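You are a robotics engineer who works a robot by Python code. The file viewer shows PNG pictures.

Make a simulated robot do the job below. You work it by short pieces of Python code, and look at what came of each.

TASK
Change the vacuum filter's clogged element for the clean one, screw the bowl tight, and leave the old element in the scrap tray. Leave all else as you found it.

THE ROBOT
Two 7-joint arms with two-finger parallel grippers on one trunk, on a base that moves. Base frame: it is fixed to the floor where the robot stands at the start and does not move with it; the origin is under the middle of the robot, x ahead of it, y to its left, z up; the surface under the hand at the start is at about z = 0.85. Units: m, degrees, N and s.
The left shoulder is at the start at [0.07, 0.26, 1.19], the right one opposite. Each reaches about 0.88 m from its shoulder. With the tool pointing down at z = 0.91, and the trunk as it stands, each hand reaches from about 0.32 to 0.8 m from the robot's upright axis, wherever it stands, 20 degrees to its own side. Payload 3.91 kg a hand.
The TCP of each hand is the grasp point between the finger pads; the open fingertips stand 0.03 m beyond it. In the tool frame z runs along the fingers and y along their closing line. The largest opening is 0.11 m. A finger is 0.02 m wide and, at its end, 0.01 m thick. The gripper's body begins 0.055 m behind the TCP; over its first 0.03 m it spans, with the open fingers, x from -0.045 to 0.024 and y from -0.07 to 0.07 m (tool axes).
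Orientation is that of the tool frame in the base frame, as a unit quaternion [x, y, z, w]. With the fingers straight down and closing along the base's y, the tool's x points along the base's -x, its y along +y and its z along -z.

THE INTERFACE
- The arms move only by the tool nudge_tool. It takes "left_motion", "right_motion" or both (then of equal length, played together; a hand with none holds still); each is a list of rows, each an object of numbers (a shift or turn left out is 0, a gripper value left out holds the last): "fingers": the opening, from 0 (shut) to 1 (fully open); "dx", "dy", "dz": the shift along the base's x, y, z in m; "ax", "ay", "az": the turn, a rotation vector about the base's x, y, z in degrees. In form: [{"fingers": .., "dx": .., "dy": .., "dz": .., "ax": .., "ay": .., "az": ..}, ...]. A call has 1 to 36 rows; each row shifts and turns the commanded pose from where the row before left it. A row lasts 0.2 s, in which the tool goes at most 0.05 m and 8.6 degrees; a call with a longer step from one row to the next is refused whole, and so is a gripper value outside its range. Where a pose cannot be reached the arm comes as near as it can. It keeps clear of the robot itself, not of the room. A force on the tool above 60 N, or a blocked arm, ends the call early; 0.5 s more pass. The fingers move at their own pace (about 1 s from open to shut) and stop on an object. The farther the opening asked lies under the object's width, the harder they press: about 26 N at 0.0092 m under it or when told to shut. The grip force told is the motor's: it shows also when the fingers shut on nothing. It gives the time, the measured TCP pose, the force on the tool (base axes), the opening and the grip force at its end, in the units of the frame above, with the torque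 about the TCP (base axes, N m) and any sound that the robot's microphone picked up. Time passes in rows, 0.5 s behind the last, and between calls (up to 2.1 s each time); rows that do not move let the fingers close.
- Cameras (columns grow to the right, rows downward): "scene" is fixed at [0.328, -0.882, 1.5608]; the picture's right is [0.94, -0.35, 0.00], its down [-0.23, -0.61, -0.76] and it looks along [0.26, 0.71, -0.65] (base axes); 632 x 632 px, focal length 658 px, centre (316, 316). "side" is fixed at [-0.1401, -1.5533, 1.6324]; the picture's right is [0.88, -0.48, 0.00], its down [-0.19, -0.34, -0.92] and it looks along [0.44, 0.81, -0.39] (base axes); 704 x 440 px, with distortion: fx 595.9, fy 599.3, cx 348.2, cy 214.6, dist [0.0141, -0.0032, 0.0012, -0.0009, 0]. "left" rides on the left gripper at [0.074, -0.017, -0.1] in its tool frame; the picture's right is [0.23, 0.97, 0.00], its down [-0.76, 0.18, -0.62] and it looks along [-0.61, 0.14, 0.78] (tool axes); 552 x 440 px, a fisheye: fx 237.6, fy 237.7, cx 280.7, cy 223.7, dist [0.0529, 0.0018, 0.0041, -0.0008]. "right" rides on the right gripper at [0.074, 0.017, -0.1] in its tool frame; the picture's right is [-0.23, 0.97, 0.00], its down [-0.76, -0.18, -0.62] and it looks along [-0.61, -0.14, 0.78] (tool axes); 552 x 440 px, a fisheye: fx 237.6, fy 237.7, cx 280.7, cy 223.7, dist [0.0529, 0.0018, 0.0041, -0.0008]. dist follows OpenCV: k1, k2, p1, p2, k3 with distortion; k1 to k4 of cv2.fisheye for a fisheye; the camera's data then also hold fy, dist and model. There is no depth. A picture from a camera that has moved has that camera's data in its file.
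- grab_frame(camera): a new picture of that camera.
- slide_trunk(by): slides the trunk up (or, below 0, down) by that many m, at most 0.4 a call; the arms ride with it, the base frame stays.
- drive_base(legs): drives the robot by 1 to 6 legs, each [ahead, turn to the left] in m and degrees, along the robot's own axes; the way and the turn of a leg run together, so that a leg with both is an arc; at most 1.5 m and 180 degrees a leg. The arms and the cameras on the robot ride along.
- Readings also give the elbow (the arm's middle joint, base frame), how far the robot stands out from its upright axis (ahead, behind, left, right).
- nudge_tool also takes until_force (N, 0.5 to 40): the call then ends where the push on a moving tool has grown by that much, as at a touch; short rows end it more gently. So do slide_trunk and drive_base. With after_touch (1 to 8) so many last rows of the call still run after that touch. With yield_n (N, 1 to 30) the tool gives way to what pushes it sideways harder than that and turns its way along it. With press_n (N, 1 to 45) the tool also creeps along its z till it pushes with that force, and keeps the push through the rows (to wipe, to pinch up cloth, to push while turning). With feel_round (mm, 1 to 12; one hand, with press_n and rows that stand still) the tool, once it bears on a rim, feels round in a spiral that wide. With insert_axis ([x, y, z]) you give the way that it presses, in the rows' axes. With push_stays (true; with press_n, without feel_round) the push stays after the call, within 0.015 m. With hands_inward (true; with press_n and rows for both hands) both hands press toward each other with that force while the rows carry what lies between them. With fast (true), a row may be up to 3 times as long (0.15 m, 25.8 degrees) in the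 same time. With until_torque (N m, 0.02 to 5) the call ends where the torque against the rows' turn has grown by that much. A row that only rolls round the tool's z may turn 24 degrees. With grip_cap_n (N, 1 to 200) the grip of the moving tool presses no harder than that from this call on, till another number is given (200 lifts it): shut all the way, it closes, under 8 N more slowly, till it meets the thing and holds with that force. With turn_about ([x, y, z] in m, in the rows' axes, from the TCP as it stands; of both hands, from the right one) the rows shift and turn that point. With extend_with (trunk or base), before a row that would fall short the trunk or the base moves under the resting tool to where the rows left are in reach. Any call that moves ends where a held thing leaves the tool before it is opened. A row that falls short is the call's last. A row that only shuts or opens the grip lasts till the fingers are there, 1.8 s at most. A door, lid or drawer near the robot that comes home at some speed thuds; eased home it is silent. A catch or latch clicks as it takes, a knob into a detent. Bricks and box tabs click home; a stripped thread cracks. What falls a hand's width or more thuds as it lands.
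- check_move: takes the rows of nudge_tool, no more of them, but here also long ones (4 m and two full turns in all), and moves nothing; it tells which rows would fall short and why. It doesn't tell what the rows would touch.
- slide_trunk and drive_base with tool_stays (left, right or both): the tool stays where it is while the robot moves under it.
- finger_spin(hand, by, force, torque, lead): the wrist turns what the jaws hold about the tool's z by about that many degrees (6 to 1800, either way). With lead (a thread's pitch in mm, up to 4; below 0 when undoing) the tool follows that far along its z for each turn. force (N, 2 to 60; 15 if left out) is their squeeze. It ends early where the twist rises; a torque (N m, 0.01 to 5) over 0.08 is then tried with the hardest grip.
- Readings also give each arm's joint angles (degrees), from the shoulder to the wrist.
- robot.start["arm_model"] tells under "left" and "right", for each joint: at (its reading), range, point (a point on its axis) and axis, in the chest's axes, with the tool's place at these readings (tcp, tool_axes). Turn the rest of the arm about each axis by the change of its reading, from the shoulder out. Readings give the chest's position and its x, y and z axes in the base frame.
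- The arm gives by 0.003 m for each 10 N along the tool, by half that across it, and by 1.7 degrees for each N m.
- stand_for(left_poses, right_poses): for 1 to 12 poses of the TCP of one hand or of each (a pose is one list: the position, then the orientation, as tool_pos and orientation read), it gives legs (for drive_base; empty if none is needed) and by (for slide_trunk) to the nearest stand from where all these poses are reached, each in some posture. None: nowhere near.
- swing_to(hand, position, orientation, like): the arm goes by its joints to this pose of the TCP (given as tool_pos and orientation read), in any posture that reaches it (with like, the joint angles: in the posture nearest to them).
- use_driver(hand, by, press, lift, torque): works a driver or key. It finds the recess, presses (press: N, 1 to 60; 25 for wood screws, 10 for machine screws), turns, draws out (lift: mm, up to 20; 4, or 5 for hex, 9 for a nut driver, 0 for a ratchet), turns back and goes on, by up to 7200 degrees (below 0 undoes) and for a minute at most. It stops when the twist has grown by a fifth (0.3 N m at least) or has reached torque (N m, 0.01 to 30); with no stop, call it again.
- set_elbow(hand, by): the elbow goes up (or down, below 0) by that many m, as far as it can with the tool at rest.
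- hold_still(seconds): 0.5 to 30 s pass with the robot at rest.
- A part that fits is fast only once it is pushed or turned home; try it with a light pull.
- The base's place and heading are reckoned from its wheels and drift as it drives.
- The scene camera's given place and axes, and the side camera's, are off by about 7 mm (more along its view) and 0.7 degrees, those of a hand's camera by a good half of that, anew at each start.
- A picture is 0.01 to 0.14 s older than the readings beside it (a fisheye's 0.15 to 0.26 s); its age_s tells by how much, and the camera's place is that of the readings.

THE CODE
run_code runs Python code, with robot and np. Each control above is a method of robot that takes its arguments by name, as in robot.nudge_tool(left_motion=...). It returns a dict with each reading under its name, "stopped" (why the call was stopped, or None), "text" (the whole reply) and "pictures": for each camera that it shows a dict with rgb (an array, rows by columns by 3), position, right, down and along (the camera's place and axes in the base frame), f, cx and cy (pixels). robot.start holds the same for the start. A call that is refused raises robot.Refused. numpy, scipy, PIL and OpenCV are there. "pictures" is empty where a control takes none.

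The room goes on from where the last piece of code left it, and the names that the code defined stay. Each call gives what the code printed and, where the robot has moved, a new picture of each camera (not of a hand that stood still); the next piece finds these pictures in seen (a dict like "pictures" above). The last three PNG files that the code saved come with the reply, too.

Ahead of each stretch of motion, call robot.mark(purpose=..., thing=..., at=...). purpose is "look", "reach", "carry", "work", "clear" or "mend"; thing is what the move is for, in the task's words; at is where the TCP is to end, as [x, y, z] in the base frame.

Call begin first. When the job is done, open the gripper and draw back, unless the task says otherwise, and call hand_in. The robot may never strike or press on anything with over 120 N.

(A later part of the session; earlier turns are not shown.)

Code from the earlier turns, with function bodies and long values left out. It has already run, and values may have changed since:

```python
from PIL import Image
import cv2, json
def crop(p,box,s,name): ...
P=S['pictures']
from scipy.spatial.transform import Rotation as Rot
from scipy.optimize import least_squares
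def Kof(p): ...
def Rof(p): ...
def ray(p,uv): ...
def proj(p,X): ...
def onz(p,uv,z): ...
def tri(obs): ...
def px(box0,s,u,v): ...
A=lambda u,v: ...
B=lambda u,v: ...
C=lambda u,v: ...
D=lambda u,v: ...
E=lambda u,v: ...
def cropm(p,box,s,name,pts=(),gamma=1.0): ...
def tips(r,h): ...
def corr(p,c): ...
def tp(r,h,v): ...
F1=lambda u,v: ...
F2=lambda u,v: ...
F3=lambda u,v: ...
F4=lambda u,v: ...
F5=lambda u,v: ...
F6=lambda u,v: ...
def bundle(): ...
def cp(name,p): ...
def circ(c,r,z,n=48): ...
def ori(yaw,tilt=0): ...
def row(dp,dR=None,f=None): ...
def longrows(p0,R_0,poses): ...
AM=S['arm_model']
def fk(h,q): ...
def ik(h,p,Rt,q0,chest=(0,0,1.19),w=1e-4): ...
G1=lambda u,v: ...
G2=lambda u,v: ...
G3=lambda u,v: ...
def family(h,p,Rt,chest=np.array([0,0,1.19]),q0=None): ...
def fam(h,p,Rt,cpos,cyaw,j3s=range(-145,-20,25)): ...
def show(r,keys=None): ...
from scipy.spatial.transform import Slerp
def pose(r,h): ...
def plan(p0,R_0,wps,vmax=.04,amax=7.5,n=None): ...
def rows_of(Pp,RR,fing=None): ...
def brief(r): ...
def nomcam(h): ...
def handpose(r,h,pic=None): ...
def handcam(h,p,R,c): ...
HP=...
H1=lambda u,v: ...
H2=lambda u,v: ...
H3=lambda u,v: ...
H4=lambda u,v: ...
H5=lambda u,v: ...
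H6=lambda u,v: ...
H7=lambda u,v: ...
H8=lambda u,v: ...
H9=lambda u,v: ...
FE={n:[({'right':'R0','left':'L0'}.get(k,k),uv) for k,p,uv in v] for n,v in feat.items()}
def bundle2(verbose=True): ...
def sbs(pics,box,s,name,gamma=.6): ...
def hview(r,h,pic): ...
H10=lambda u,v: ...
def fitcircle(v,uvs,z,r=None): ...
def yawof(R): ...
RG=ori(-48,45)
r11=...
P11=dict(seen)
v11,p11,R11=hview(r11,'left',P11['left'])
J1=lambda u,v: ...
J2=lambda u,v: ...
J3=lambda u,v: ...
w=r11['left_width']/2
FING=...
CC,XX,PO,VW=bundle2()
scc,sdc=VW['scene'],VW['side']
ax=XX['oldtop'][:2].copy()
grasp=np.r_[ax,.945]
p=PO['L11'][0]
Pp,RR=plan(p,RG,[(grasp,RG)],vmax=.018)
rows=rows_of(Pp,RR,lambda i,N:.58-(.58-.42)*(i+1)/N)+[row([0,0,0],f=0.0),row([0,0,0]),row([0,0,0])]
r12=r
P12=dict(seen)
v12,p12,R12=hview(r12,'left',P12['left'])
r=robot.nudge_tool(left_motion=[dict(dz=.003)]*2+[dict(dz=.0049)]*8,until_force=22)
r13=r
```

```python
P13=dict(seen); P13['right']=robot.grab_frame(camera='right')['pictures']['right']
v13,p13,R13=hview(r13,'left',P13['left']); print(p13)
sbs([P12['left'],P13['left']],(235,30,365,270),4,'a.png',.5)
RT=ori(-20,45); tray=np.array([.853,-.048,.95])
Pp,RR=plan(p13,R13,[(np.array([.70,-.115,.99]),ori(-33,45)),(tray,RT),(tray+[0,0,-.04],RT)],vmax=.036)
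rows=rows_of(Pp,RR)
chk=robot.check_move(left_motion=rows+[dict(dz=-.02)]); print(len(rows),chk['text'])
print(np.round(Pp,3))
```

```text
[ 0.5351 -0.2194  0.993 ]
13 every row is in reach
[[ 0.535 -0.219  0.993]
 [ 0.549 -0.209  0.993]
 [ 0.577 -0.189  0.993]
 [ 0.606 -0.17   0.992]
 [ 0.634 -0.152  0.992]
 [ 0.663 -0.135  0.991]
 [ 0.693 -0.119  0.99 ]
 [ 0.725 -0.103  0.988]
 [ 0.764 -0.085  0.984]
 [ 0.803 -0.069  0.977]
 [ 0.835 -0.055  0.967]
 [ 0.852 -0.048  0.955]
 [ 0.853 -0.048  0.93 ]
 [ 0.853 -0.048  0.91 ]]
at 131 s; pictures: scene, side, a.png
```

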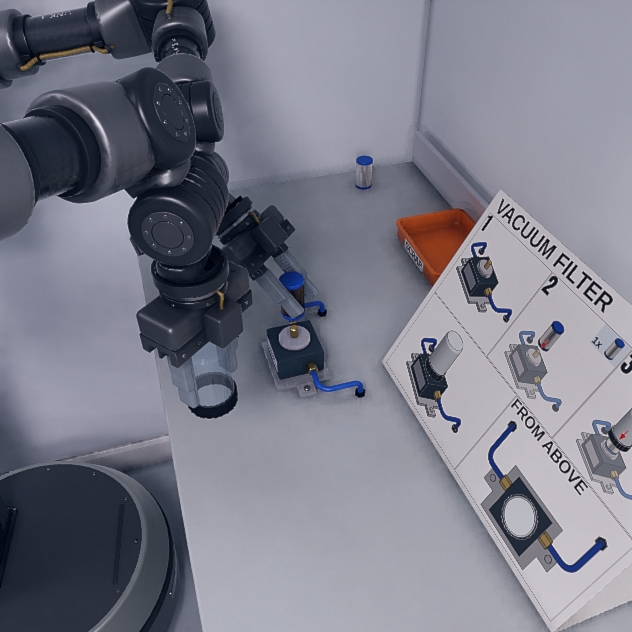

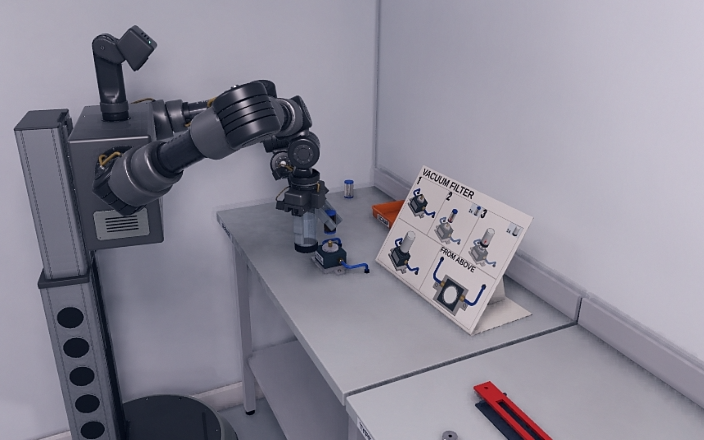

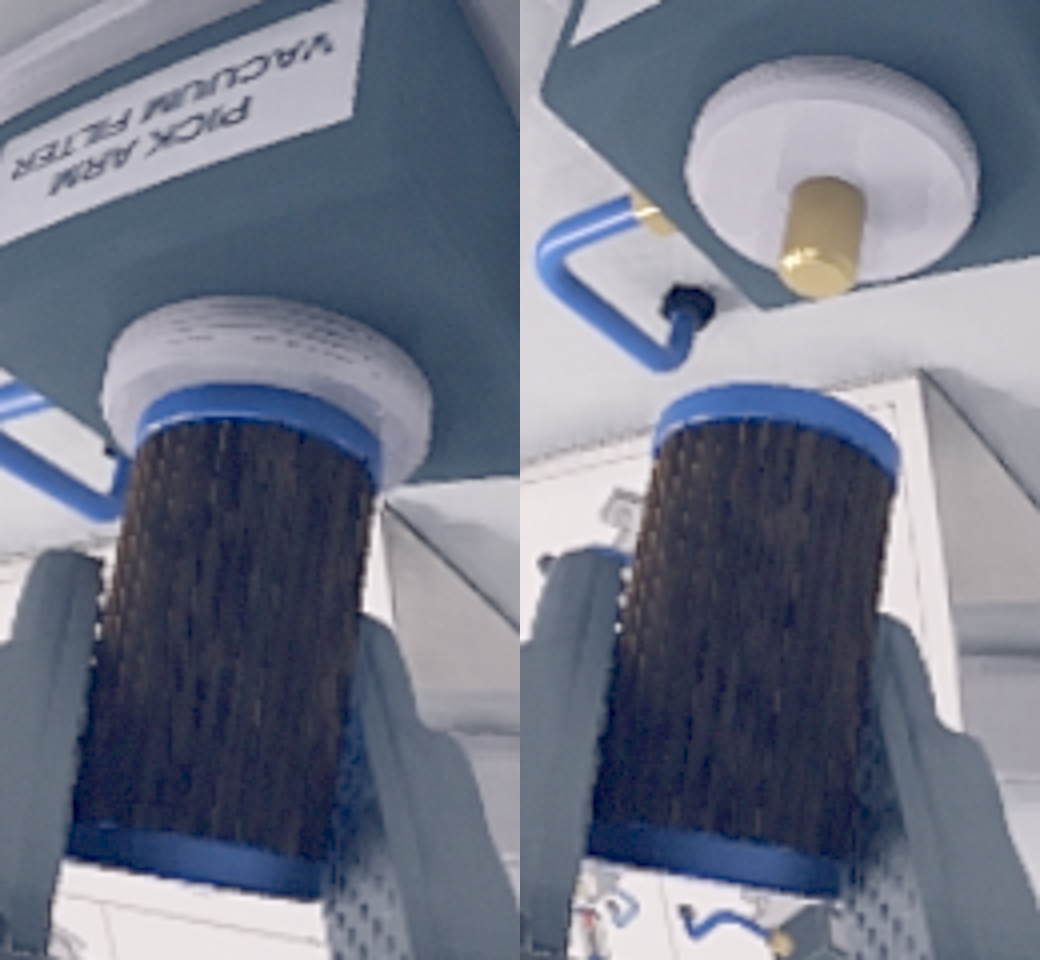

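```python
robot.mark(purpose='carry',thing="old element to the scrap tray",at=[.853,-.048,.894])
r=robot.nudge_tool(left_motion=rows); brief(r); r14a=r
if r['stopped'] is None and np.linalg.norm(np.array(r['left_tool_pos'])-Pp[-1])<.006:
    r=robot.nudge_tool(left_motion=[dict(dz=-.003)]*8,until_force=3); brief(r); r14=r
```

```text
stopped: None
time_s: 133.7
left_tool_pos: [0.852, -0.0471, 0.9094]
left_orientation: [0.159, 0.909, -0.065, 0.38]
left_wrist_force: [0.2, 0.9, -0.2]
left_moment: [0.0, 0.01, 0.0]
left_width: 0.0329
left_finger_force: 15.7
left_joint angles: [85.5, 4.0, -109.6, 35.1, -34.5, -8.2, 118.0]
left_elbow: [0.4925, 0.1608, 1.1561]
right_tool_pos: [0.3848, -0.3851, 1.0597]
right_orientation: [0.461, 0.887, -0.001, 0.0]
right_wrist_force: [0.6, 0.4, -1.2]
right_moment: [0.01, 0.03, -0.03]
right_width: 0.0503
right_finger_force: 18.4
right_joint angles: [130.3, 39.7, -123.0, 119.8, -70.4, 23.3, -152.1]
right_elbow: [0.204, -0.5368, 1.381]
left joints allow a turn about the tool's z of: [320.0, -250.0]
stands out: [0.872, 0.284, 0.337, 0.561]
stopped: stopped in row 6 (left hand): the force on the tool changed by as much as was asked; the commanded pose now lies on the row's line, as far along as the tool got
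time_s: 135.4
left_tool_pos: [0.8517, -0.0484, 0.8974]
left_orientation: [0.161, 0.909, -0.066, 0.38]
left_wrist_force: [0.5, -0.6, 1.4]
left_moment: [-0.03, -0.01, 0.03]
left_width: 0.0329
left_finger_force: 16.1
left_joint angles: [84.0, 3.1, -109.4, 32.6, -33.4, -7.6, 116.7]
left_elbow: [0.4911, 0.1483, 1.1438]
right_tool_pos: [0.3847, -0.3853, 1.0594]
right_orientation: [0.461, 0.887, -0.001, -0.001]
right_wrist_force: [-0.3, -0.1, -1.0]
right_moment: [0.01, 0.0, 0.02]
right_width: 0.0503
right_finger_force: 17.4
right_joint angles: [130.2, 39.7, -123.0, 119.8, -70.5, 23.3, -152.1]
right_elbow: [0.204, -0.5368, 1.381]
left joints allow a turn about the tool's z of: [320.0, -320.0]
stands out: [0.873, 0.284, 0.33, 0.561]
stopped in row 6 (left hand): the force on the tool changed by as much as was asked; the commanded pose now lies on the row's line, as far along as the tool got
at 135 s; pictures: scene, left, side
```

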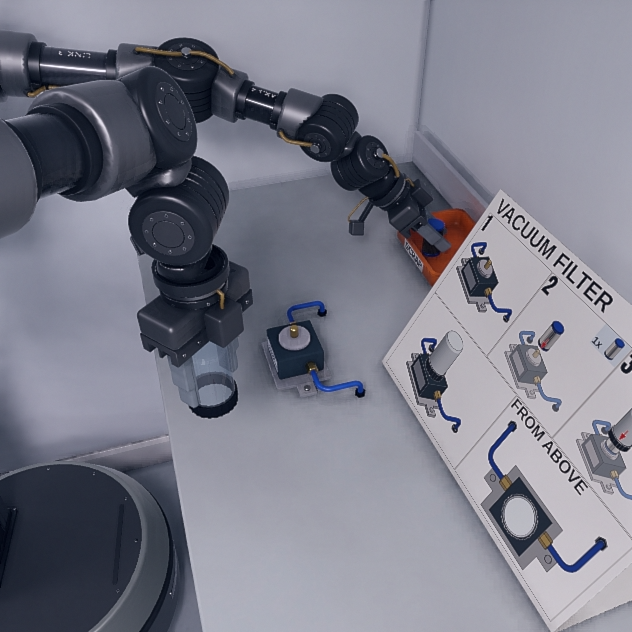

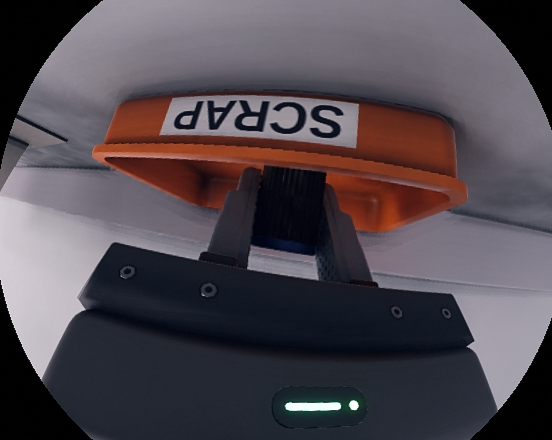

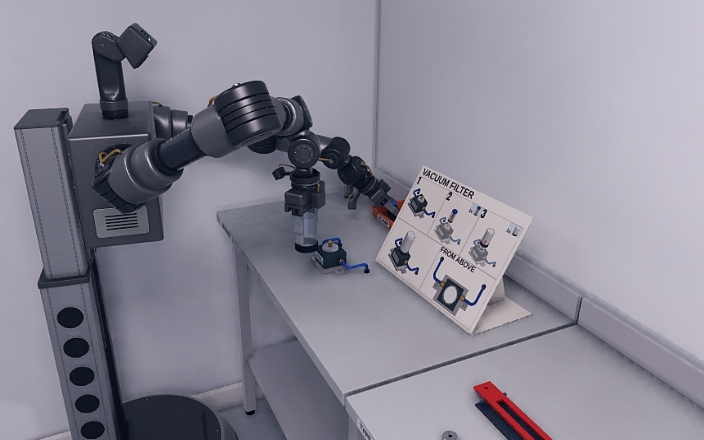

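```python
P14=dict(seen)
cropm(P['scene'],(380,0,480,180),5,'a.png',(),1.0)
cropm(P['side'],(340,0,420,200),4,'b.png',(),1.0)
CH=(np.array([0,0,1.191]),Rot.from_euler('z',-12.35,degrees=True))
def simik(h,q,Pp,RR,sub=4):
    lo,hi=np.array(AM[h]['range']).T; q=np.array(q,float); out=[]
    for i in range(1,len(Pp)):
        sl=Slerp([0,1],RR[[i-1,i]])
        for u in np.arange(1,sub+1)/sub:
            p=CH[1].inv().apply(Pp[i-1]*(1-u)+Pp[i]*u-CH[0]); Rm=(CH[1].inv()*sl(u)).as_matrix(); q0=q.copy()
            def res(x):
                t,R,_=fk(h,x); return np.r_[t-p,.2*Rot.from_matrix(R@Rm.T).as_rotvec(),1e-3*np.radians(x-q0)]
            s=least_squares(res,np.clip(q,lo+1.01,hi-1.01),bounds=(lo+1,hi-1)); q=s.x
        out.append((q.copy(),CH[1].apply(fk(h,q)[2][3])+CH[0],np.linalg.norm(s.fun[:6])))
    return out
# check the predictor against the move just made
o=simik('left',r13['left_joint angles'],Pp,RR,2); print('pred',np.round(o[-1][0]),o[-1][1],'true',r14a['left_joint angles'],r14a['left_elbow'])
v14,p14,R14=hview(r14,'left',P14['left'])
new=np.array([.832,.2135,.891])
for yaw in (35,45):
    RN=ori(yaw,45); zn=RN.apply([0,0,1])
    preN=new-.03*zn+[0,0,.04]
    Pq,RQ=plan(p14,R14,[(p14+[-.02,.007,.065],R14),(np.array([.82,.09,.965]),ori(12,45)),(preN,RN),(new,RN)],vmax=.035,amax=7)
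    print(yaw)
    for pp,(q,e,err) in zip(Pq[1:],simik('left',r14['left_joint angles'],Pq,RQ,2)): print(pp,np.round(q),e,round(err,4))
```

```text
pred [  86.    3. -113.   33.  -34.   -5.  121.] [0.4907 0.1485 1.1552] true [85.5, 4.0, -109.6, 35.1, -34.5, -8.2, 118.0] [0.4925, 0.1608, 1.1561]
35
[ 0.8465 -0.0476  0.9188] [  87.    5. -108.   39.  -36.  -10.  119.] [0.4949 0.1649 1.1607] 0.0
[ 0.8359 -0.0438  0.9553] [  91.    9. -107.   48.  -40.  -13.  122.] [0.5    0.1882 1.1889] 0.0
[ 0.8305 -0.0363  0.9627] [  92.   10. -106.   51.  -43.  -17.  126.] [0.5008 0.1949 1.1955] 0.0
[ 0.827  -0.0159  0.9638] [  92.   11. -105.   54.  -47.  -22.  132.] [0.5016 0.2021 1.1977] 0.0
[0.8244 0.0145 0.9644] [  92.   13. -104.   57.  -52.  -27.  138.] [0.5026 0.2158 1.1996] 0.0
[0.8223 0.0493 0.9648] [  93.   16. -103.   59.  -56.  -30.  145.] [0.5032 0.2308 1.2007] 0.0
[0.8204 0.0833 0.965 ] [  93.   17. -102.   59.  -61.  -33.  150.] [0.5033 0.2424 1.2009] 0.0
[0.8184 0.1179 0.9643] [  92.   19. -101.   59.  -65.  -35.  156.] [0.5031 0.2528 1.2002] 0.0
[0.8163 0.1579 0.9613] [  92.   21. -101.   59.  -69.  -36.  161.] [0.5024 0.2666 1.198 ] 0.0
[0.8149 0.1907 0.9562] [  91.   22. -101.   56.  -72.  -37.  165.] [0.5021 0.2713 1.1939] 0.0
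[0.8158 0.2053 0.9461] [  90.   21. -101.   53.  -72.  -38.  167.] [0.5024 0.2669 1.1867] 0.0
[0.8255 0.2124 0.9123] [  87.   20. -103.   48.  -66.  -36.  163.] [0.502  0.2608 1.1659] 0.0
[0.832  0.2135 0.891 ] [  85.   19. -104.   43.  -62.  -35.  160.] [0.5012 0.251  1.1517] 0.0
45
[ 0.8467 -0.0476  0.918 ] [  87.    5. -108.   39.  -36.  -10.  119.] [0.4947 0.1643 1.16  ] 0.0
[ 0.8364 -0.0441  0.9539] [  91.    9. -107.   48.  -40.  -13.  122.] [0.4999 0.1872 1.1878] 0.0
[ 0.8308 -0.0374  0.9626] [  92.   10. -106.   51.  -43.  -17.  125.] [0.5008 0.1949 1.1953] 0.0
[ 0.8272 -0.0177  0.9636] [  92.   11. -105.   54.  -47.  -22.  131.] [0.5016 0.2025 1.1976] 0.0
[0.8243 0.012  0.9643] [  92.   14. -104.   57.  -51.  -26.  138.] [0.5027 0.2169 1.1997] 0.0
[0.8221 0.0458 0.9648] [  93.   16. -103.   59.  -56.  -30.  143.] [0.5033 0.2321 1.201 ] 0.0
[0.8205 0.0774 0.965 ] [  93.   17. -102.   60.  -60.  -32.  149.] [0.5033 0.2424 1.2012] 0.0
[0.8195 0.1027 0.9649] [  92.   18. -101.   59.  -64.  -34.  154.] [0.5033 0.2444 1.2003] 0.0
[0.8186 0.128  0.9639] [  92.   18. -101.   56.  -68.  -36.  159.] [0.5033 0.2448 1.1986] 0.0
[0.8179 0.1527 0.962 ] [  92.   18. -100.   53.  -71.  -37.  164.] [0.5034 0.243  1.196 ] 0.0
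[0.8173 0.1747 0.959 ] [  91.   17. -100.   48.  -74.  -37.  167.] [0.5035 0.2367 1.1922] 0.0
[0.817  0.192  0.9548] [  90.   14. -100.   41.  -76.  -37.  169.] [0.5031 0.2229 1.1871] 0.0
[0.8183 0.2033 0.9451] [  89.   13. -100.   36.  -75.  -37.  169.] [0.5025 0.2142 1.1794] 0.0
[0.8269 0.2111 0.9111] [  86.   12. -102.   30.  -69.  -35.  165.] [0.5003 0.2049 1.1564] 0.0
[0.832  0.2135 0.891 ] [  83.   10. -102.   24.  -65.  -34.  161.] [0.4972 0.1921 1.1408] 0.0
at 135 s; pictures: a.png, b.png
```

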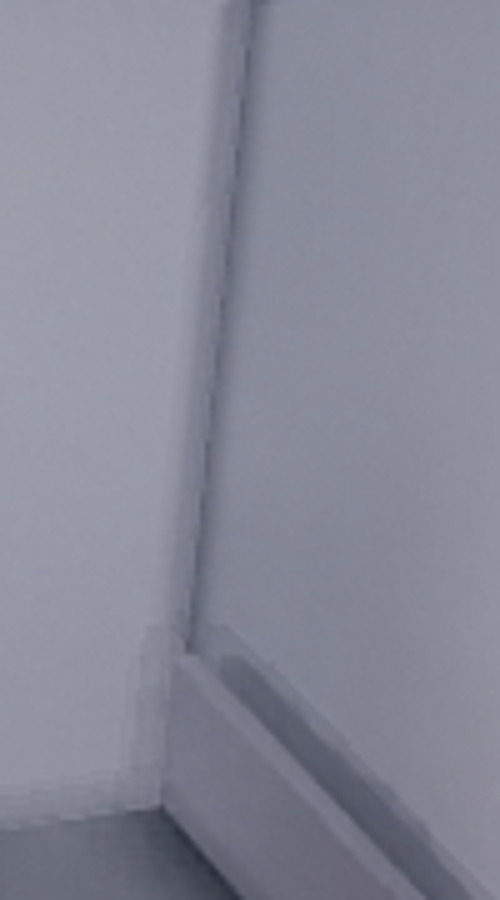

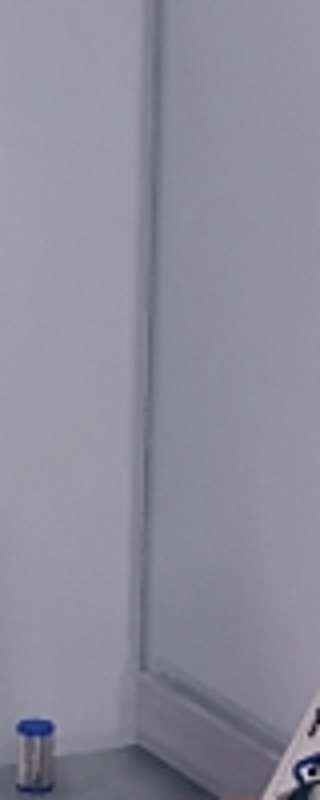

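```python
def hray(v,uv): d=ray(v,uv); return np.array(v['position'])[:2],d[:2]/np.linalg.norm(d[:2])
o1,d1=hray(scc,px((380,0),5,212,400)); o2,d2=hray(sdc,px((340,0),4,147,450))
t=np.linalg.solve(np.c_[d1,-d2],o2-o1); print('wall corner',o1+t[0]*d1)
RN=ori(45,45); zn=RN.apply([0,0,1]); preN=np.array([.818,.199,.945])
wps=[(p14+[-.012,.004,.062],ori(-17,45)),(np.array([.842,.03,.965]),ori(10,45)),(np.array([.835,.12,.963]),ori(31,45)),(preN,RN)]
Pq,RQ=plan(p14,R14,wps,vmax=.035,amax=7)
for pp,(q,e,err) in zip(Pq[1:],simik('left',r14['left_joint angles'],Pq,RQ,2)): print(pp,np.round(q),e,round(err,4))
rowsq=[row([0,0,0],f=.5)]+rows_of(Pq,RQ,lambda i,N:.5 if i<3 else .58)
print(robot.check_move(left_motion=rowsq+longrows(preN,RN,[(new,RN),(new+[0,0,.07],RN)]))['text'])
```

```text
wall corner [0.9706 0.2575]
[ 0.8483 -0.0478  0.9182] [  87.    5. -108.   37.  -36.  -10.  119.] [0.4937 0.1597 1.1592] 0.0
[ 0.8416 -0.0456  0.9529] [  90.    7. -107.   44.  -41.  -13.  122.] [0.4977 0.1737 1.1851] 0.0
[ 0.8406 -0.0408  0.9606] [  91.    6. -106.   44.  -44.  -16.  126.] [0.4972 0.1706 1.1901] 0.0
[ 0.841  -0.0273  0.9628] [  91.    6. -105.   43.  -48.  -20.  131.] [0.4965 0.167  1.1913] 0.0
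[ 0.8415 -0.0075  0.9642] [  91.    6. -104.   43.  -51.  -23.  136.] [0.4967 0.1679 1.1922] 0.0
[0.8419 0.0151 0.9649] [  91.    6. -103.   42.  -55.  -26.  140.] [0.497  0.1695 1.1923] 0.0
[0.8419 0.0377 0.965 ] [  91.    6. -102.   40.  -59.  -29.  145.] [0.4969 0.1687 1.1915] 0.0
[0.8405 0.0636 0.9646] [  91.    7. -101.   39.  -62.  -31.  149.] [0.4973 0.1712 1.1907] 0.0
[0.8379 0.0926 0.9639] [  91.    7. -100.   37.  -66.  -33.  154.] [0.4982 0.1763 1.1898] 0.0
[0.8347 0.1221 0.9629] [  90.    8. -100.   36.  -69.  -34.  158.] [0.4989 0.1809 1.1884] 0.0
[0.8296 0.152  0.9584] [ 90.  10. -99.  35. -72. -36. 162.] [0.5004 0.1914 1.1856] 0.0
[0.8222 0.1831 0.9499] [ 89.  12. -99.  36. -74. -37. 166.] [0.5017 0.2043 1.1805] 0.0
[0.818 0.199 0.945] [ 89.  13. -99.  36. -75. -38. 168.] [0.5022 0.2111 1.1775] 0.0
every row is in reach
at 135 s; pictures: scene, side
```

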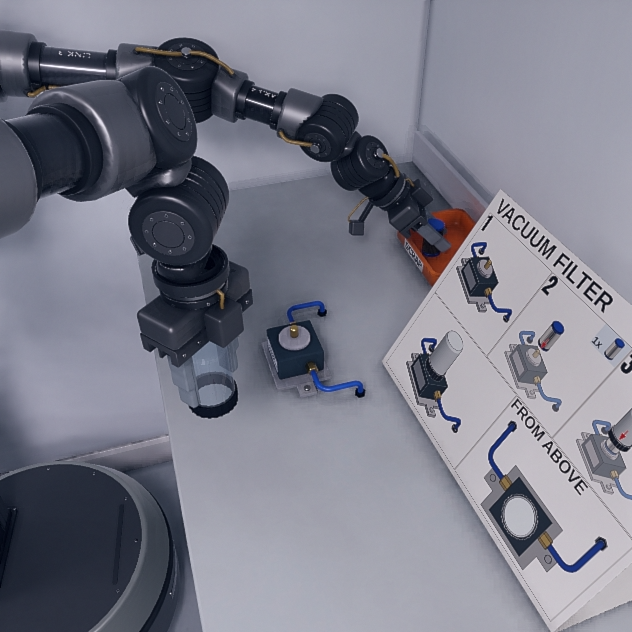

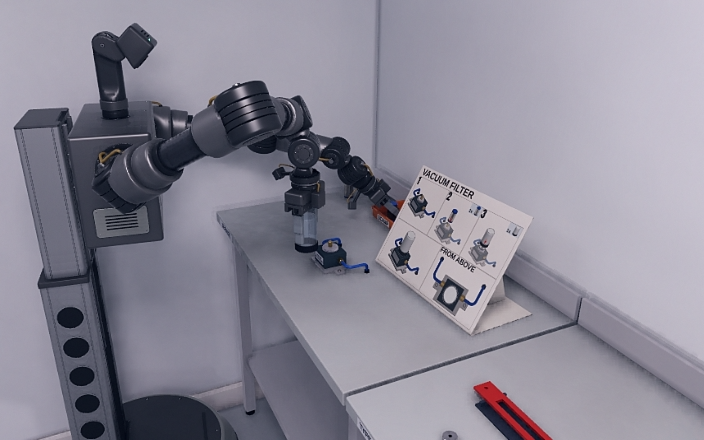

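```python
robot.mark(purpose='clear',thing="old element in the scrap tray",at=Pq[3].tolist())
r=robot.nudge_tool(left_motion=rowsq[:4]); print(r['stopped'],r['left_tool_pos'],r['left_width'],r['left_wrist_force'],r['left_elbow'])
if r['stopped'] is None:
    robot.mark(purpose='reach',thing="clean element",at=preN.tolist())
    r=robot.nudge_tool(left_motion=rowsq[4:]); brief(r); r15=r
```

```text
None [0.8401, -0.0384, 0.9603] 0.0546 [-0.3, 0.6, 0.5] [0.4962, 0.1729, 1.1902]
stopped: None
time_s: 139.4
left_tool_pos: [0.8165, 0.199, 0.9449]
left_orientation: [-0.354, 0.854, 0.144, 0.352]
left_wrist_force: [-1.2, 0.6, 0.1]
left_moment: [0.03, 0.01, 0.03]
left_width: 0.0637
left_finger_force: 0.1
left_joint angles: [88.5, 13.6, -97.7, 37.3, -75.9, -38.6, 168.9]
left_elbow: [0.5045, 0.2179, 1.1777]
right_tool_pos: [0.3857, -0.3852, 1.0595]
right_orientation: [0.461, 0.887, -0.001, -0.001]
right_wrist_force: [1.0, 0.3, 0.2]
right_moment: [0.02, 0.03, 0.0]
right_width: 0.0503
right_finger_force: 18.2
right_joint angles: [130.3, 39.7, -122.6, 119.7, -70.9, 23.6, -152.2]
right_elbow: [0.2059, -0.5383, 1.3809]
left joints allow a turn about the tool's z of: [360.0, -230.0]
stands out: [0.806, 0.284, 0.416, 0.561]
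at 139 s; pictures: scene, left, side
```

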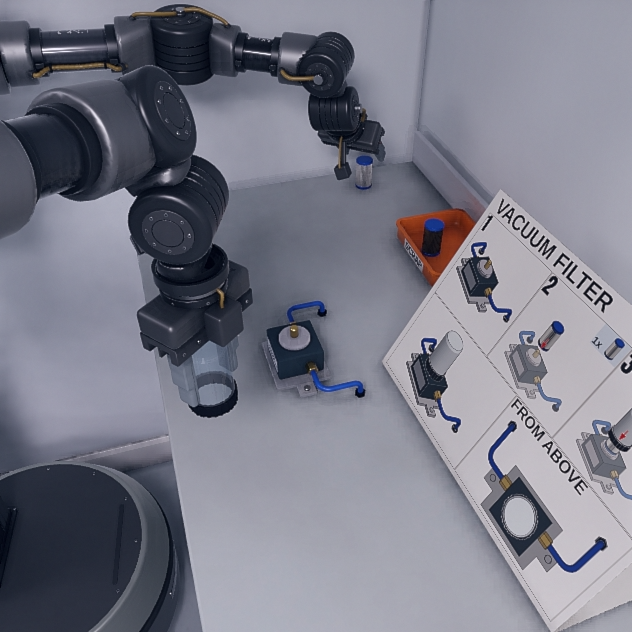

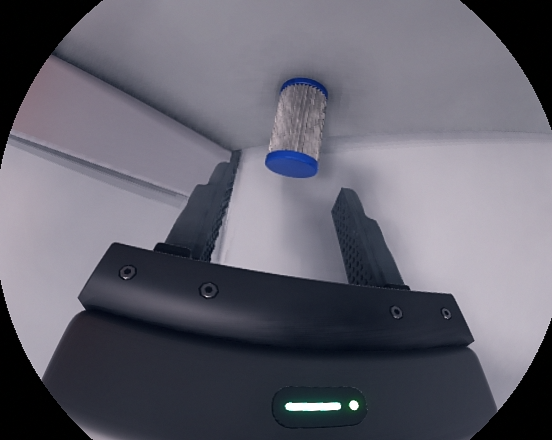

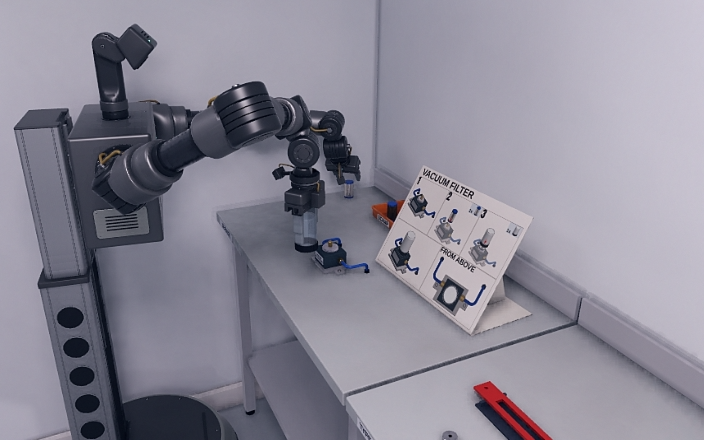

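```python
P15=dict(seen)
v15,p15,R15=hview(r15,'left',P15['left']); print(p15,(R15*RN.inv()).as_rotvec(degrees=True))
def bluepts(pic,box,s=4,minarea=60):
    im=pic['rgb'][box[1]:box[3],box[0]:box[2]].astype(np.float32)
    im=cv2.resize(im,None,fx=s,fy=s,interpolation=cv2.INTER_CUBIC)
    b=im[...,2]-(im[...,0]+im[...,1])/2
    bn=b/(im.sum(2)/3+25)
    m=(bn>0.36).astype(np.uint8)
    cs,_=cv2.findContours(m,cv2.RETR_EXTERNAL,cv2.CHAIN_APPROX_NONE)
    out=[(c[::3,0,:]+.5)/s-.5+np.array(box[:2]) for c in cs if cv2.contourArea(c)>minarea*s*s]
    return out
def elcircles(c,a,r,t,L,n=120):
    a=np.array(a,float); a/=np.linalg.norm(a); e1=np.cross(a,[0,1,0.3]); e1/=np.linalg.norm(e1); e2=np.cross(a,e1)
    th=np.linspace(0,2*np.pi,n+1)[:,None]; ring=r*(np.cos(th)*e1+np.sin(th)*e2)
    return [c+a*h+ring for h in (0,t,L-t,L)]
def segdist(pts,poly):
    a=poly[:-1];b=poly[1:];d=b-a; w=pts[:,None,:]-a[None]; u=np.clip((w*d).sum(2)/np.maximum((d*d).sum(1),1e-12),0,1)
    return np.linalg.norm(w-u[...,None]*d,axis=2).min(1)
def elres(v,pts,c,a,r,t,L):
    cs=[proj(v,X) for X in elcircles(c,a,r,t,L)]
    return np.min([segdist(pts,q) for q in cs],0)
def drawfit(pic,v,box,s,name,c,a,r,t,L,pts):
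    cropm(pic,box,s,name,proj(v,np.vstack(elcircles(c,a,r,t,L,40))),.6)
    im=np.array(Image.open(name))
    for uv in pts: cv2.circle(im,(int((uv[0]+.5-box[0])*s),int((uv[1]+.5-box[1])*s)),1,(0,255,0),-1)
    Image.fromarray(im).save(name)
box=(255,65,340,190); pts15=np.vstack(bluepts(P15['left'],box))
s=least_squares(lambda x:elres(v15,pts15,x[:3],[0,0,1],.0165,x[3],x[4]),[.832,.2135,.85,.004,.056],x_scale=.001,loss='cauchy',f_scale=.7)
print(s.x,np.median(s.fun)); fit15=s.x
drawfit(P15['left'],v15,box,8,'a.png',s.x[:3],[0,0,1],.0165,s.x[3],s.x[4],pts15)
print('tri top',tri([(scc,D(173,149)),(v15,proj(v15,s.x[:3]+[0,0,s.x[4]]))]))
print('scene proj',proj(scc,s.x[:3]+[0,0,s.x[4]]),D(173,149),proj(scc,s.x[:3]),D(168,277))
```

```text
[0.817  0.1995 0.9449] [-0.4215 -0.0101 -0.02  ]
[0.83   0.2134 0.8536 0.0059 0.0533] 0.2771662527338894
tri top (array([0.8358, 0.2211, 0.903 ]), [array([0. , 0.1]), array([0.1, 0.2])])
scene proj [363.1777 159.9841] (364.2, 159.4) [362.1796 183.3327] (363.2, 185.0)
at 139 s; pictures: a.png
```

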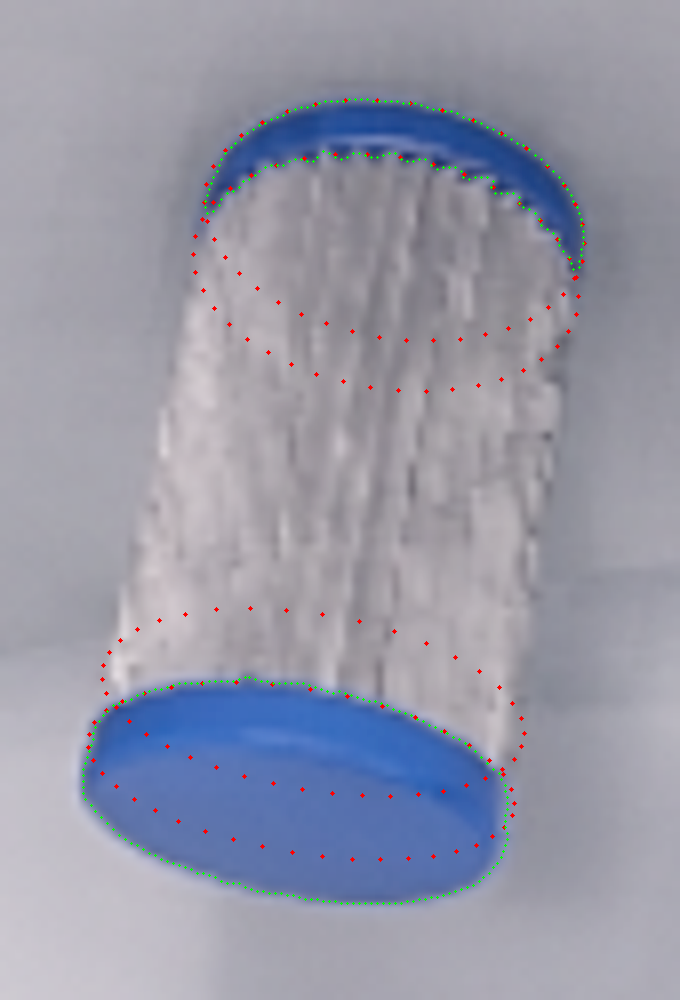

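```python
def pick(pic,box,n=2):
    cs=sorted(bluepts(pic,box),key=lambda c:-len(c))[:n]; return np.vstack(cs)
pts11=np.vstack([pick(P11['left'],(268,104,316,132),1),pick(P11['left'],(255,172,303,197),1)])
pts12=np.vstack([pick(P12['left'],(267,122,334,156),1),pick(P12['left'],(253,232,316,258),1)])
pts13=np.vstack([pick(P13['left'],(266,122,334,156),1),pick(P13['left'],(253,232,316,256),1)])
v11,p11,R11=hview(r11,'left',P11['left'])
def f(x):
    return np.r_[elres(v11,pts11,x[:3],[0,0,1],x[3],x[4],x[5]),elres(v12,pts12,x[:3]+x[6:9],[0,0,1],x[3],x[4],x[5]),x[6:9]/.0001]
s=least_squares(f,[.535,-.217,.905,.0168,.005,.058,0,0,0],x_scale=.001,loss='cauchy',f_scale=.7); print(s.x,np.median(s.fun)); fo=s.x
drawfit(P11['left'],v11,(245,95,330,205),8,'b.png',fo[:3],[0,0,1],*fo[3:6],pts11)
drawfit(P12['left'],v12,(240,110,345,265),6,'c.png',fo[:3]+fo[6:9],[0,0,1],*fo[3:6],pts12)
for rr in (.0165,.017):
    s=least_squares(lambda x:elres(v15,pts15,x[:3],[0,0,1],rr,x[3],x[4]),[.833,.216,.85,.005,.06],x_scale=.001,loss='cauchy',f_scale=.7)
    print(rr,s.x,np.median(s.fun),proj(scc,s.x[:3]+[0,0,s.x[4]]),proj(scc,s.x[:3])); fit15=s.x
drawfit(P15['left'],v15,box,8,'a.png',s.x[:3],[0,0,1],rr,s.x[3],s.x[4],pts15)
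```

```text
[ 0.5286 -0.2145  0.9103  0.0159  0.0063  0.0557  0.0023  0.     -0.0032] 0.5446600490083978
0.0165 [0.8332 0.2176 0.8491 0.005  0.0599] 0.3706047608749272 [363.8771 157.7602] [362.7391 183.9682]
0.017 [0.8358 0.221  0.8457 0.0052 0.0617] 0.3706088987629207 [364.3559 157.4909] [363.1736 184.3954]
at 139 s; pictures: b.png, c.png, a.png
```

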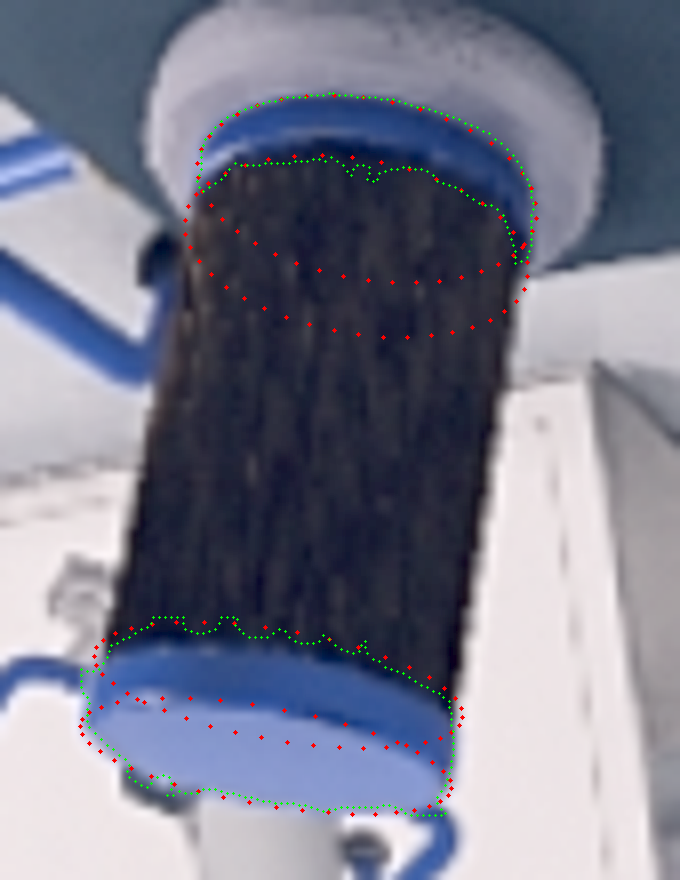

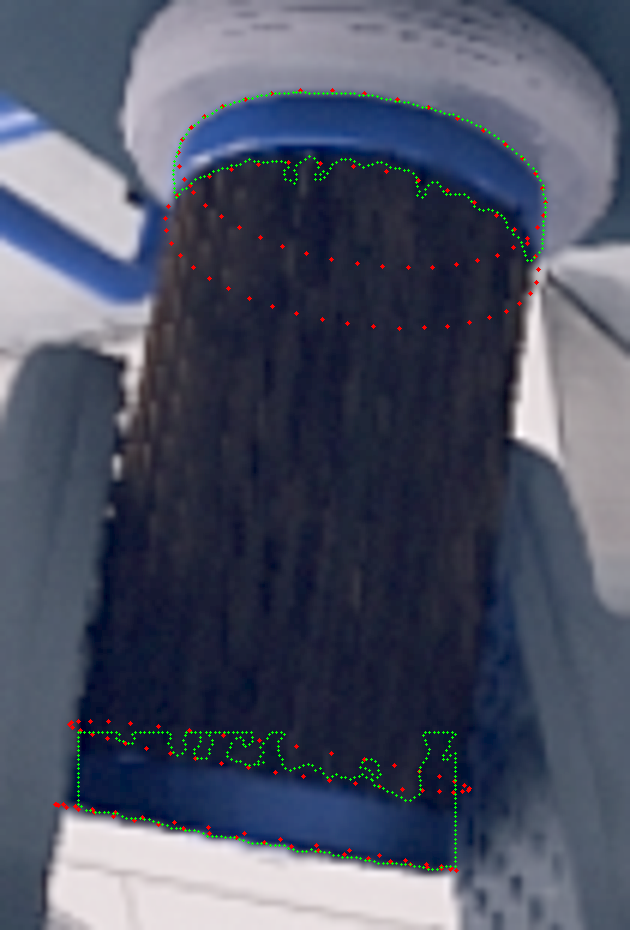

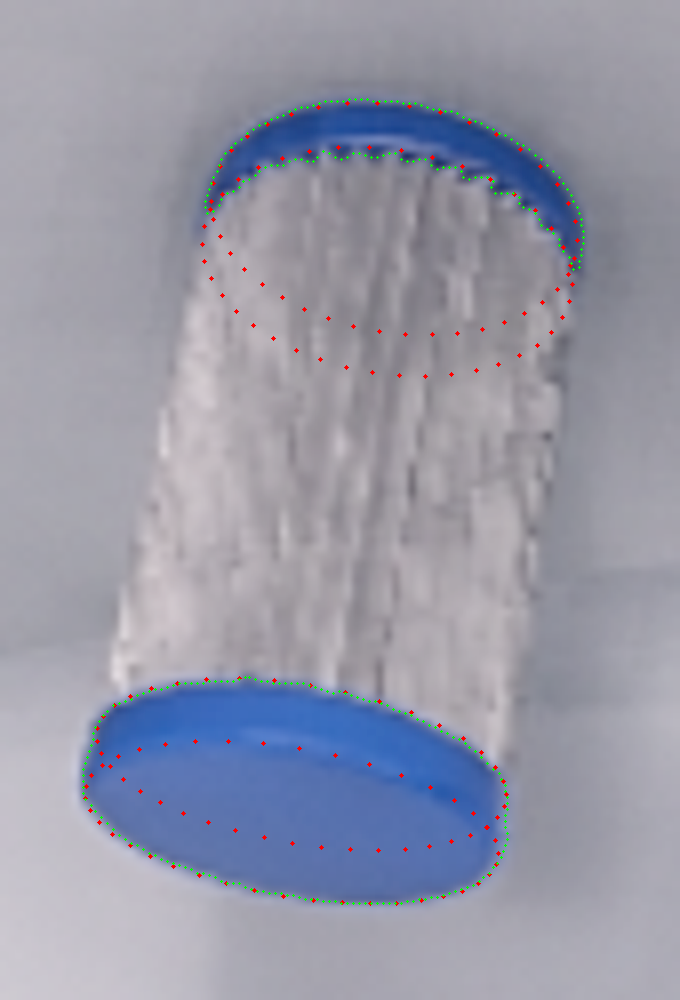

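```python
new=np.array([.8330,.2174,.8935])
Pp,RR=plan(p15,R15,[(new,RN)],vmax=.018)
rows=rows_of(Pp,RR,lambda i,N:.58-(.58-.44)*(i+1)/N)+[row([0,0,0],f=0.0),row([0,0,0])]
chk=robot.check_move(left_motion=rows+[dict(dz=.03)]); print(chk['text'])
if 'every row' in chk['text']:
    robot.mark(purpose='reach',thing="clean element",at=new.tolist())
    r=robot.nudge_tool(left_motion=rows,grip_cap_n=18); brief(r); r16=r
```

```text
every row is in reach
stopped: None
time_s: 142.3
left_tool_pos: [0.8336, 0.2183, 0.8945]
left_orientation: [-0.349, 0.855, 0.147, 0.354]
left_wrist_force: [-0.1, 0.0, -0.6]
left_mean force: [-0.07, -0.11, -0.06]
left_moment: [0.0, 0.0, -0.01]
left_width: 0.0328
left_finger_force: 16.6
left_joint angles: [81.6, 12.3, -91.8, 26.4, -63.3, -42.7, 154.1]
left_elbow: [0.4989, 0.2086, 1.1374]
right_tool_pos: [0.3858, -0.385, 1.0596]
right_orientation: [0.461, 0.887, -0.001, -0.001]
right_wrist_force: [-0.1, -0.1, 0.0]
right_mean force: [-0.38, -0.19, -0.39]
right_moment: [-0.01, 0.02, 0.0]
right_width: 0.0503
right_finger_force: 18.0
right_joint angles: [130.4, 39.6, -123.0, 119.8, -70.4, 23.4, -152.1]
right_elbow: [0.2054, -0.535, 1.3786]
left joints allow a turn about the tool's z of: [360.0, -280.0]
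stands out: [0.805, 0.284, 0.429, 0.56]
at 142 s; pictures: scene, left, side
```

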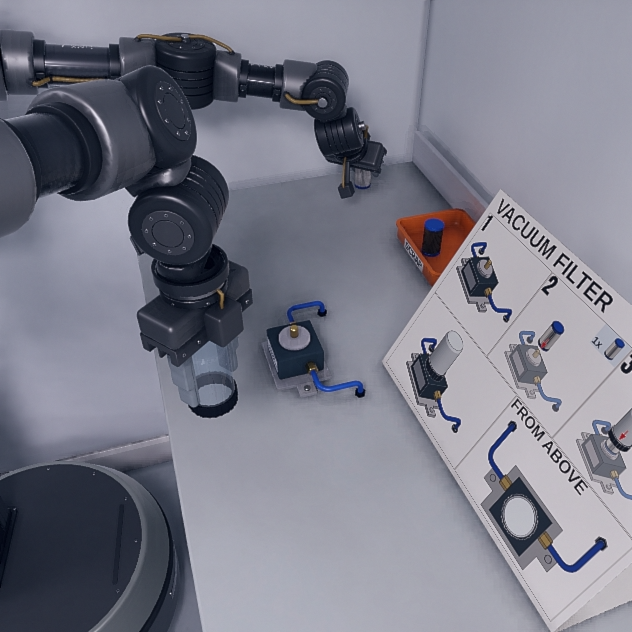

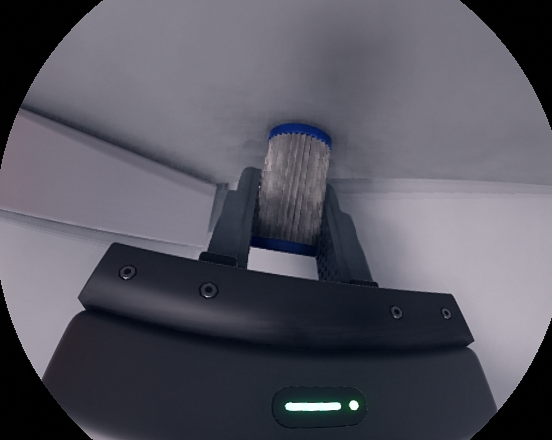

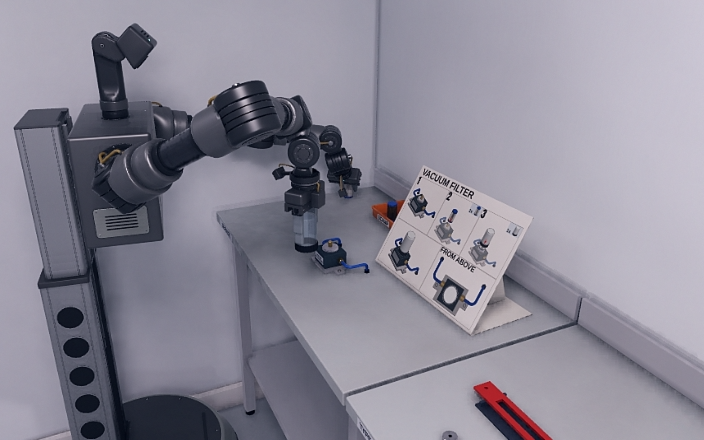

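```python
P16=dict(seen)
v16,p16,R16=hview(r16,'left',P16['left']); print(p16,(R16*RN.inv()).as_rotvec(degrees=True))
sp_uv=px((235,30),4,817-520,272)
print('spigot top',tri([(v13,sp_uv),(scc,(294.3,329.0))]))
d=ray(v13,sp_uv); o=np.array(v13['position']); t=((p12[:2]-o[:2])@d[:2])/(d[:2]@d[:2]); print(o+t*d)
cropm(P16['scene'],(270,310,320,360),14,'b.png',(),.7)
sbs([P13['left'],P16['left']],(235,110,365,270),4,'a.png',.5)
over=np.array([.5352,-.2190,.978])
wps=[(p16+[-.004,-.006,.04],RN),(np.array([.83,.125,.965]),ori(31,45)),(np.array([.80,.015,.985]),ori(5,45)),(np.array([.67,-.125,.995]),ori(-28,45)),(over,RG)]
Pq,RQ=plan(p16,R16,wps,vmax=.04,amax=7.2)
for pp,(q,e,err) in zip(Pq[1:],simik('left',r16['left_joint angles'],Pq,RQ,2)): print(pp,np.round(q),e,round(err,4))
rowsq=rows_of(Pq,RQ)
print(robot.check_move(left_motion=rowsq+[dict(dz=-.035)])['text'])
```

```text
[0.8337 0.2173 0.8938] [ 0.2001  0.1348 -0.3263]
spigot top (array([ 0.5363, -0.2191,  0.9181]), [array([-1.4, -1.8]), array([ 0.6, -0.8])])
[ 0.5361 -0.2177  0.9201]
[0.8311 0.2156 0.9165] [ 84.  13. -91.  30. -68. -44. 157.] [0.5006 0.2156 1.151 ] 0.0
[0.8297 0.2018 0.9429] [ 86.  15. -90.  35. -71. -44. 158.] [0.5023 0.2228 1.167 ] 0.0
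[0.8299 0.1607 0.957 ] [ 88.  13. -90.  38. -72. -44. 157.] [0.5022 0.2121 1.1752] 0.0
[0.8299 0.1199 0.9662] [ 88.  11. -90.  40. -70. -43. 154.] [0.5012 0.1991 1.1807] 0.0
[0.826  0.0882 0.9733] [ 89.  11. -90.  45. -69. -42. 152.] [0.5015 0.2016 1.185 ] 0.0
[0.8174 0.0585 0.979 ] [ 90.  12. -91.  51. -68. -41. 149.] [0.502  0.2066 1.1884] 0.0
[0.806  0.0295 0.9833] [ 90.  13. -91.  57. -67. -40. 147.] [0.5024 0.2108 1.1908] 0.0
[ 0.7924 -0.0001  0.9865] [ 90.  13. -91.  62. -65. -38. 144.] [0.5025 0.2122 1.1926] 0.0
[ 0.7707 -0.0302  0.9895] [ 90.  13. -90.  67. -64. -38. 143.] [0.5026 0.2131 1.1938] 0.0
[ 0.7427 -0.0603  0.9921] [ 91.  13. -90.  73. -64. -38. 142.] [0.5025 0.2127 1.1946] 0.0
[ 0.7113 -0.0893  0.994 ] [ 91.  13. -90.  79. -64. -37. 141.] [0.5023 0.2099 1.1949] 0.0
[ 0.6798 -0.1166  0.9949] [ 90.  12. -89.  84. -64. -37. 140.] [0.5019 0.2052 1.1944] 0.0
[ 0.6498 -0.1417  0.9944] [ 90.  10. -89.  87. -63. -37. 139.] [0.5009 0.1957 1.1933] 0.0
[ 0.6187 -0.1655  0.9918] [ 90.   9. -89.  90. -63. -37. 139.] [0.4993 0.1832 1.1909] 0.0
[ 0.5862 -0.188   0.9873] [ 89.   6. -89.  93. -63. -38. 138.] [0.497  0.1696 1.1872] 0.0
[ 0.5525 -0.209   0.9814] [ 89.   4. -89.  96. -62. -38. 138.] [0.4939 0.155  1.1823] 0.0
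[ 0.5352 -0.219   0.978 ] [ 88.   3. -90.  97. -62. -38. 138.] [0.492  0.1474 1.1795] 0.0
every row is in reach
at 142 s; pictures: scene, side, b.png, a.png
```

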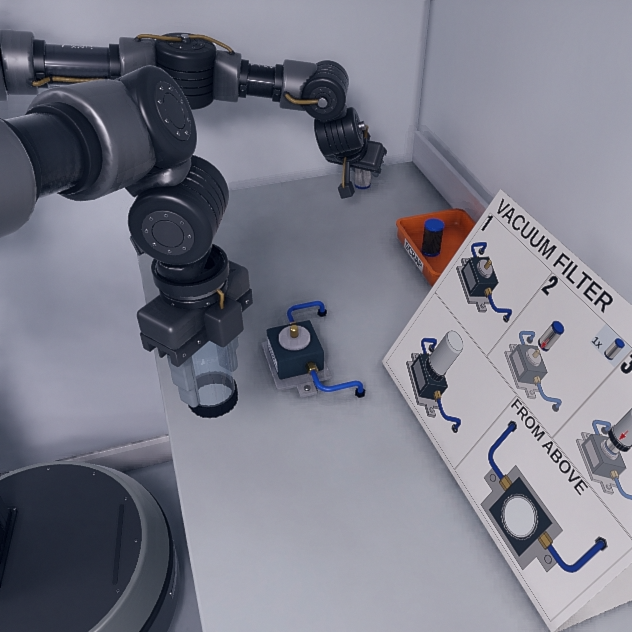

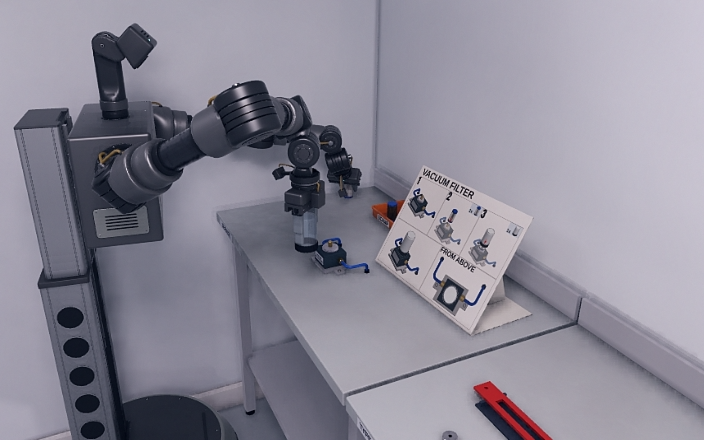

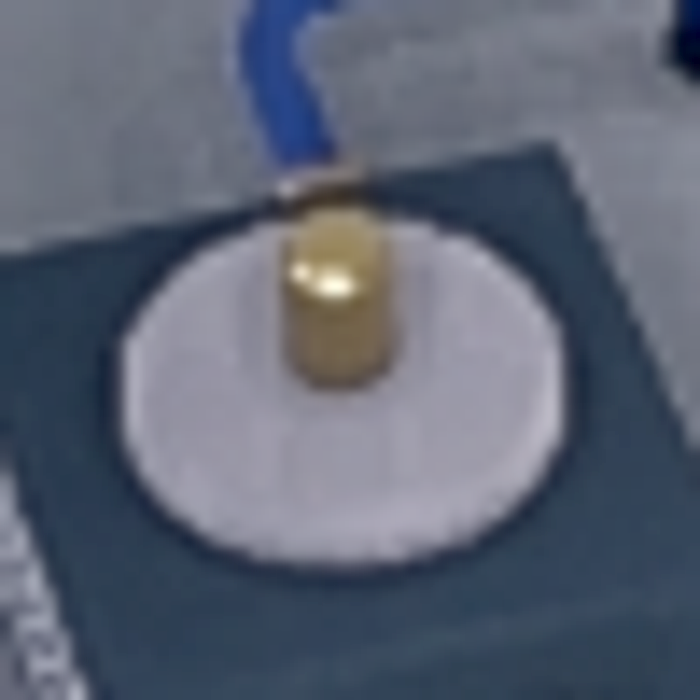

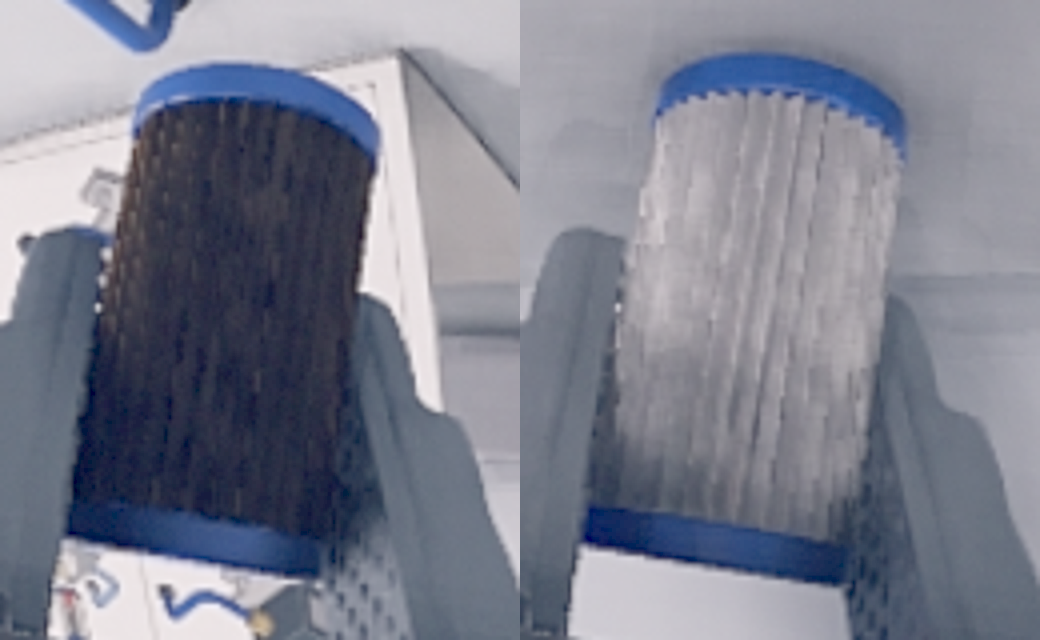

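```python
robot.mark(purpose='carry',thing="clean element to the filter's spigot",at=over.tolist())
r=robot.nudge_tool(left_motion=rowsq); brief(r); r17=r
```

```text
stopped: None
time_s: 146.3
left_tool_pos: [0.5351, -0.2191, 0.9773]
left_orientation: [0.376, 0.845, -0.155, 0.348]
left_wrist_force: [0.3, -0.6, -1.0]
left_moment: [0.01, 0.02, -0.02]
left_width: 0.0328
left_finger_force: 17.2
left_joint angles: [88.4, 3.0, -89.9, 96.8, -62.0, -38.0, 137.9]
left_elbow: [0.4932, 0.1488, 1.1798]
right_tool_pos: [0.3846, -0.3844, 1.0595]
right_orientation: [0.461, 0.887, -0.001, -0.001]
right_wrist_force: [-0.3, 0.4, 0.3]
right_moment: [-0.05, 0.01, 0.03]
right_width: 0.0503
right_finger_force: 18.3
right_joint angles: [130.6, 39.6, -123.0, 119.7, -70.5, 23.7, -152.2]
right_elbow: [0.2042, -0.538, 1.3783]
left joints allow a turn about the tool's z of: [270.0, -50.0]
stands out: [0.607, 0.284, 0.325, 0.56]
at 146 s; pictures: scene, left, side
```

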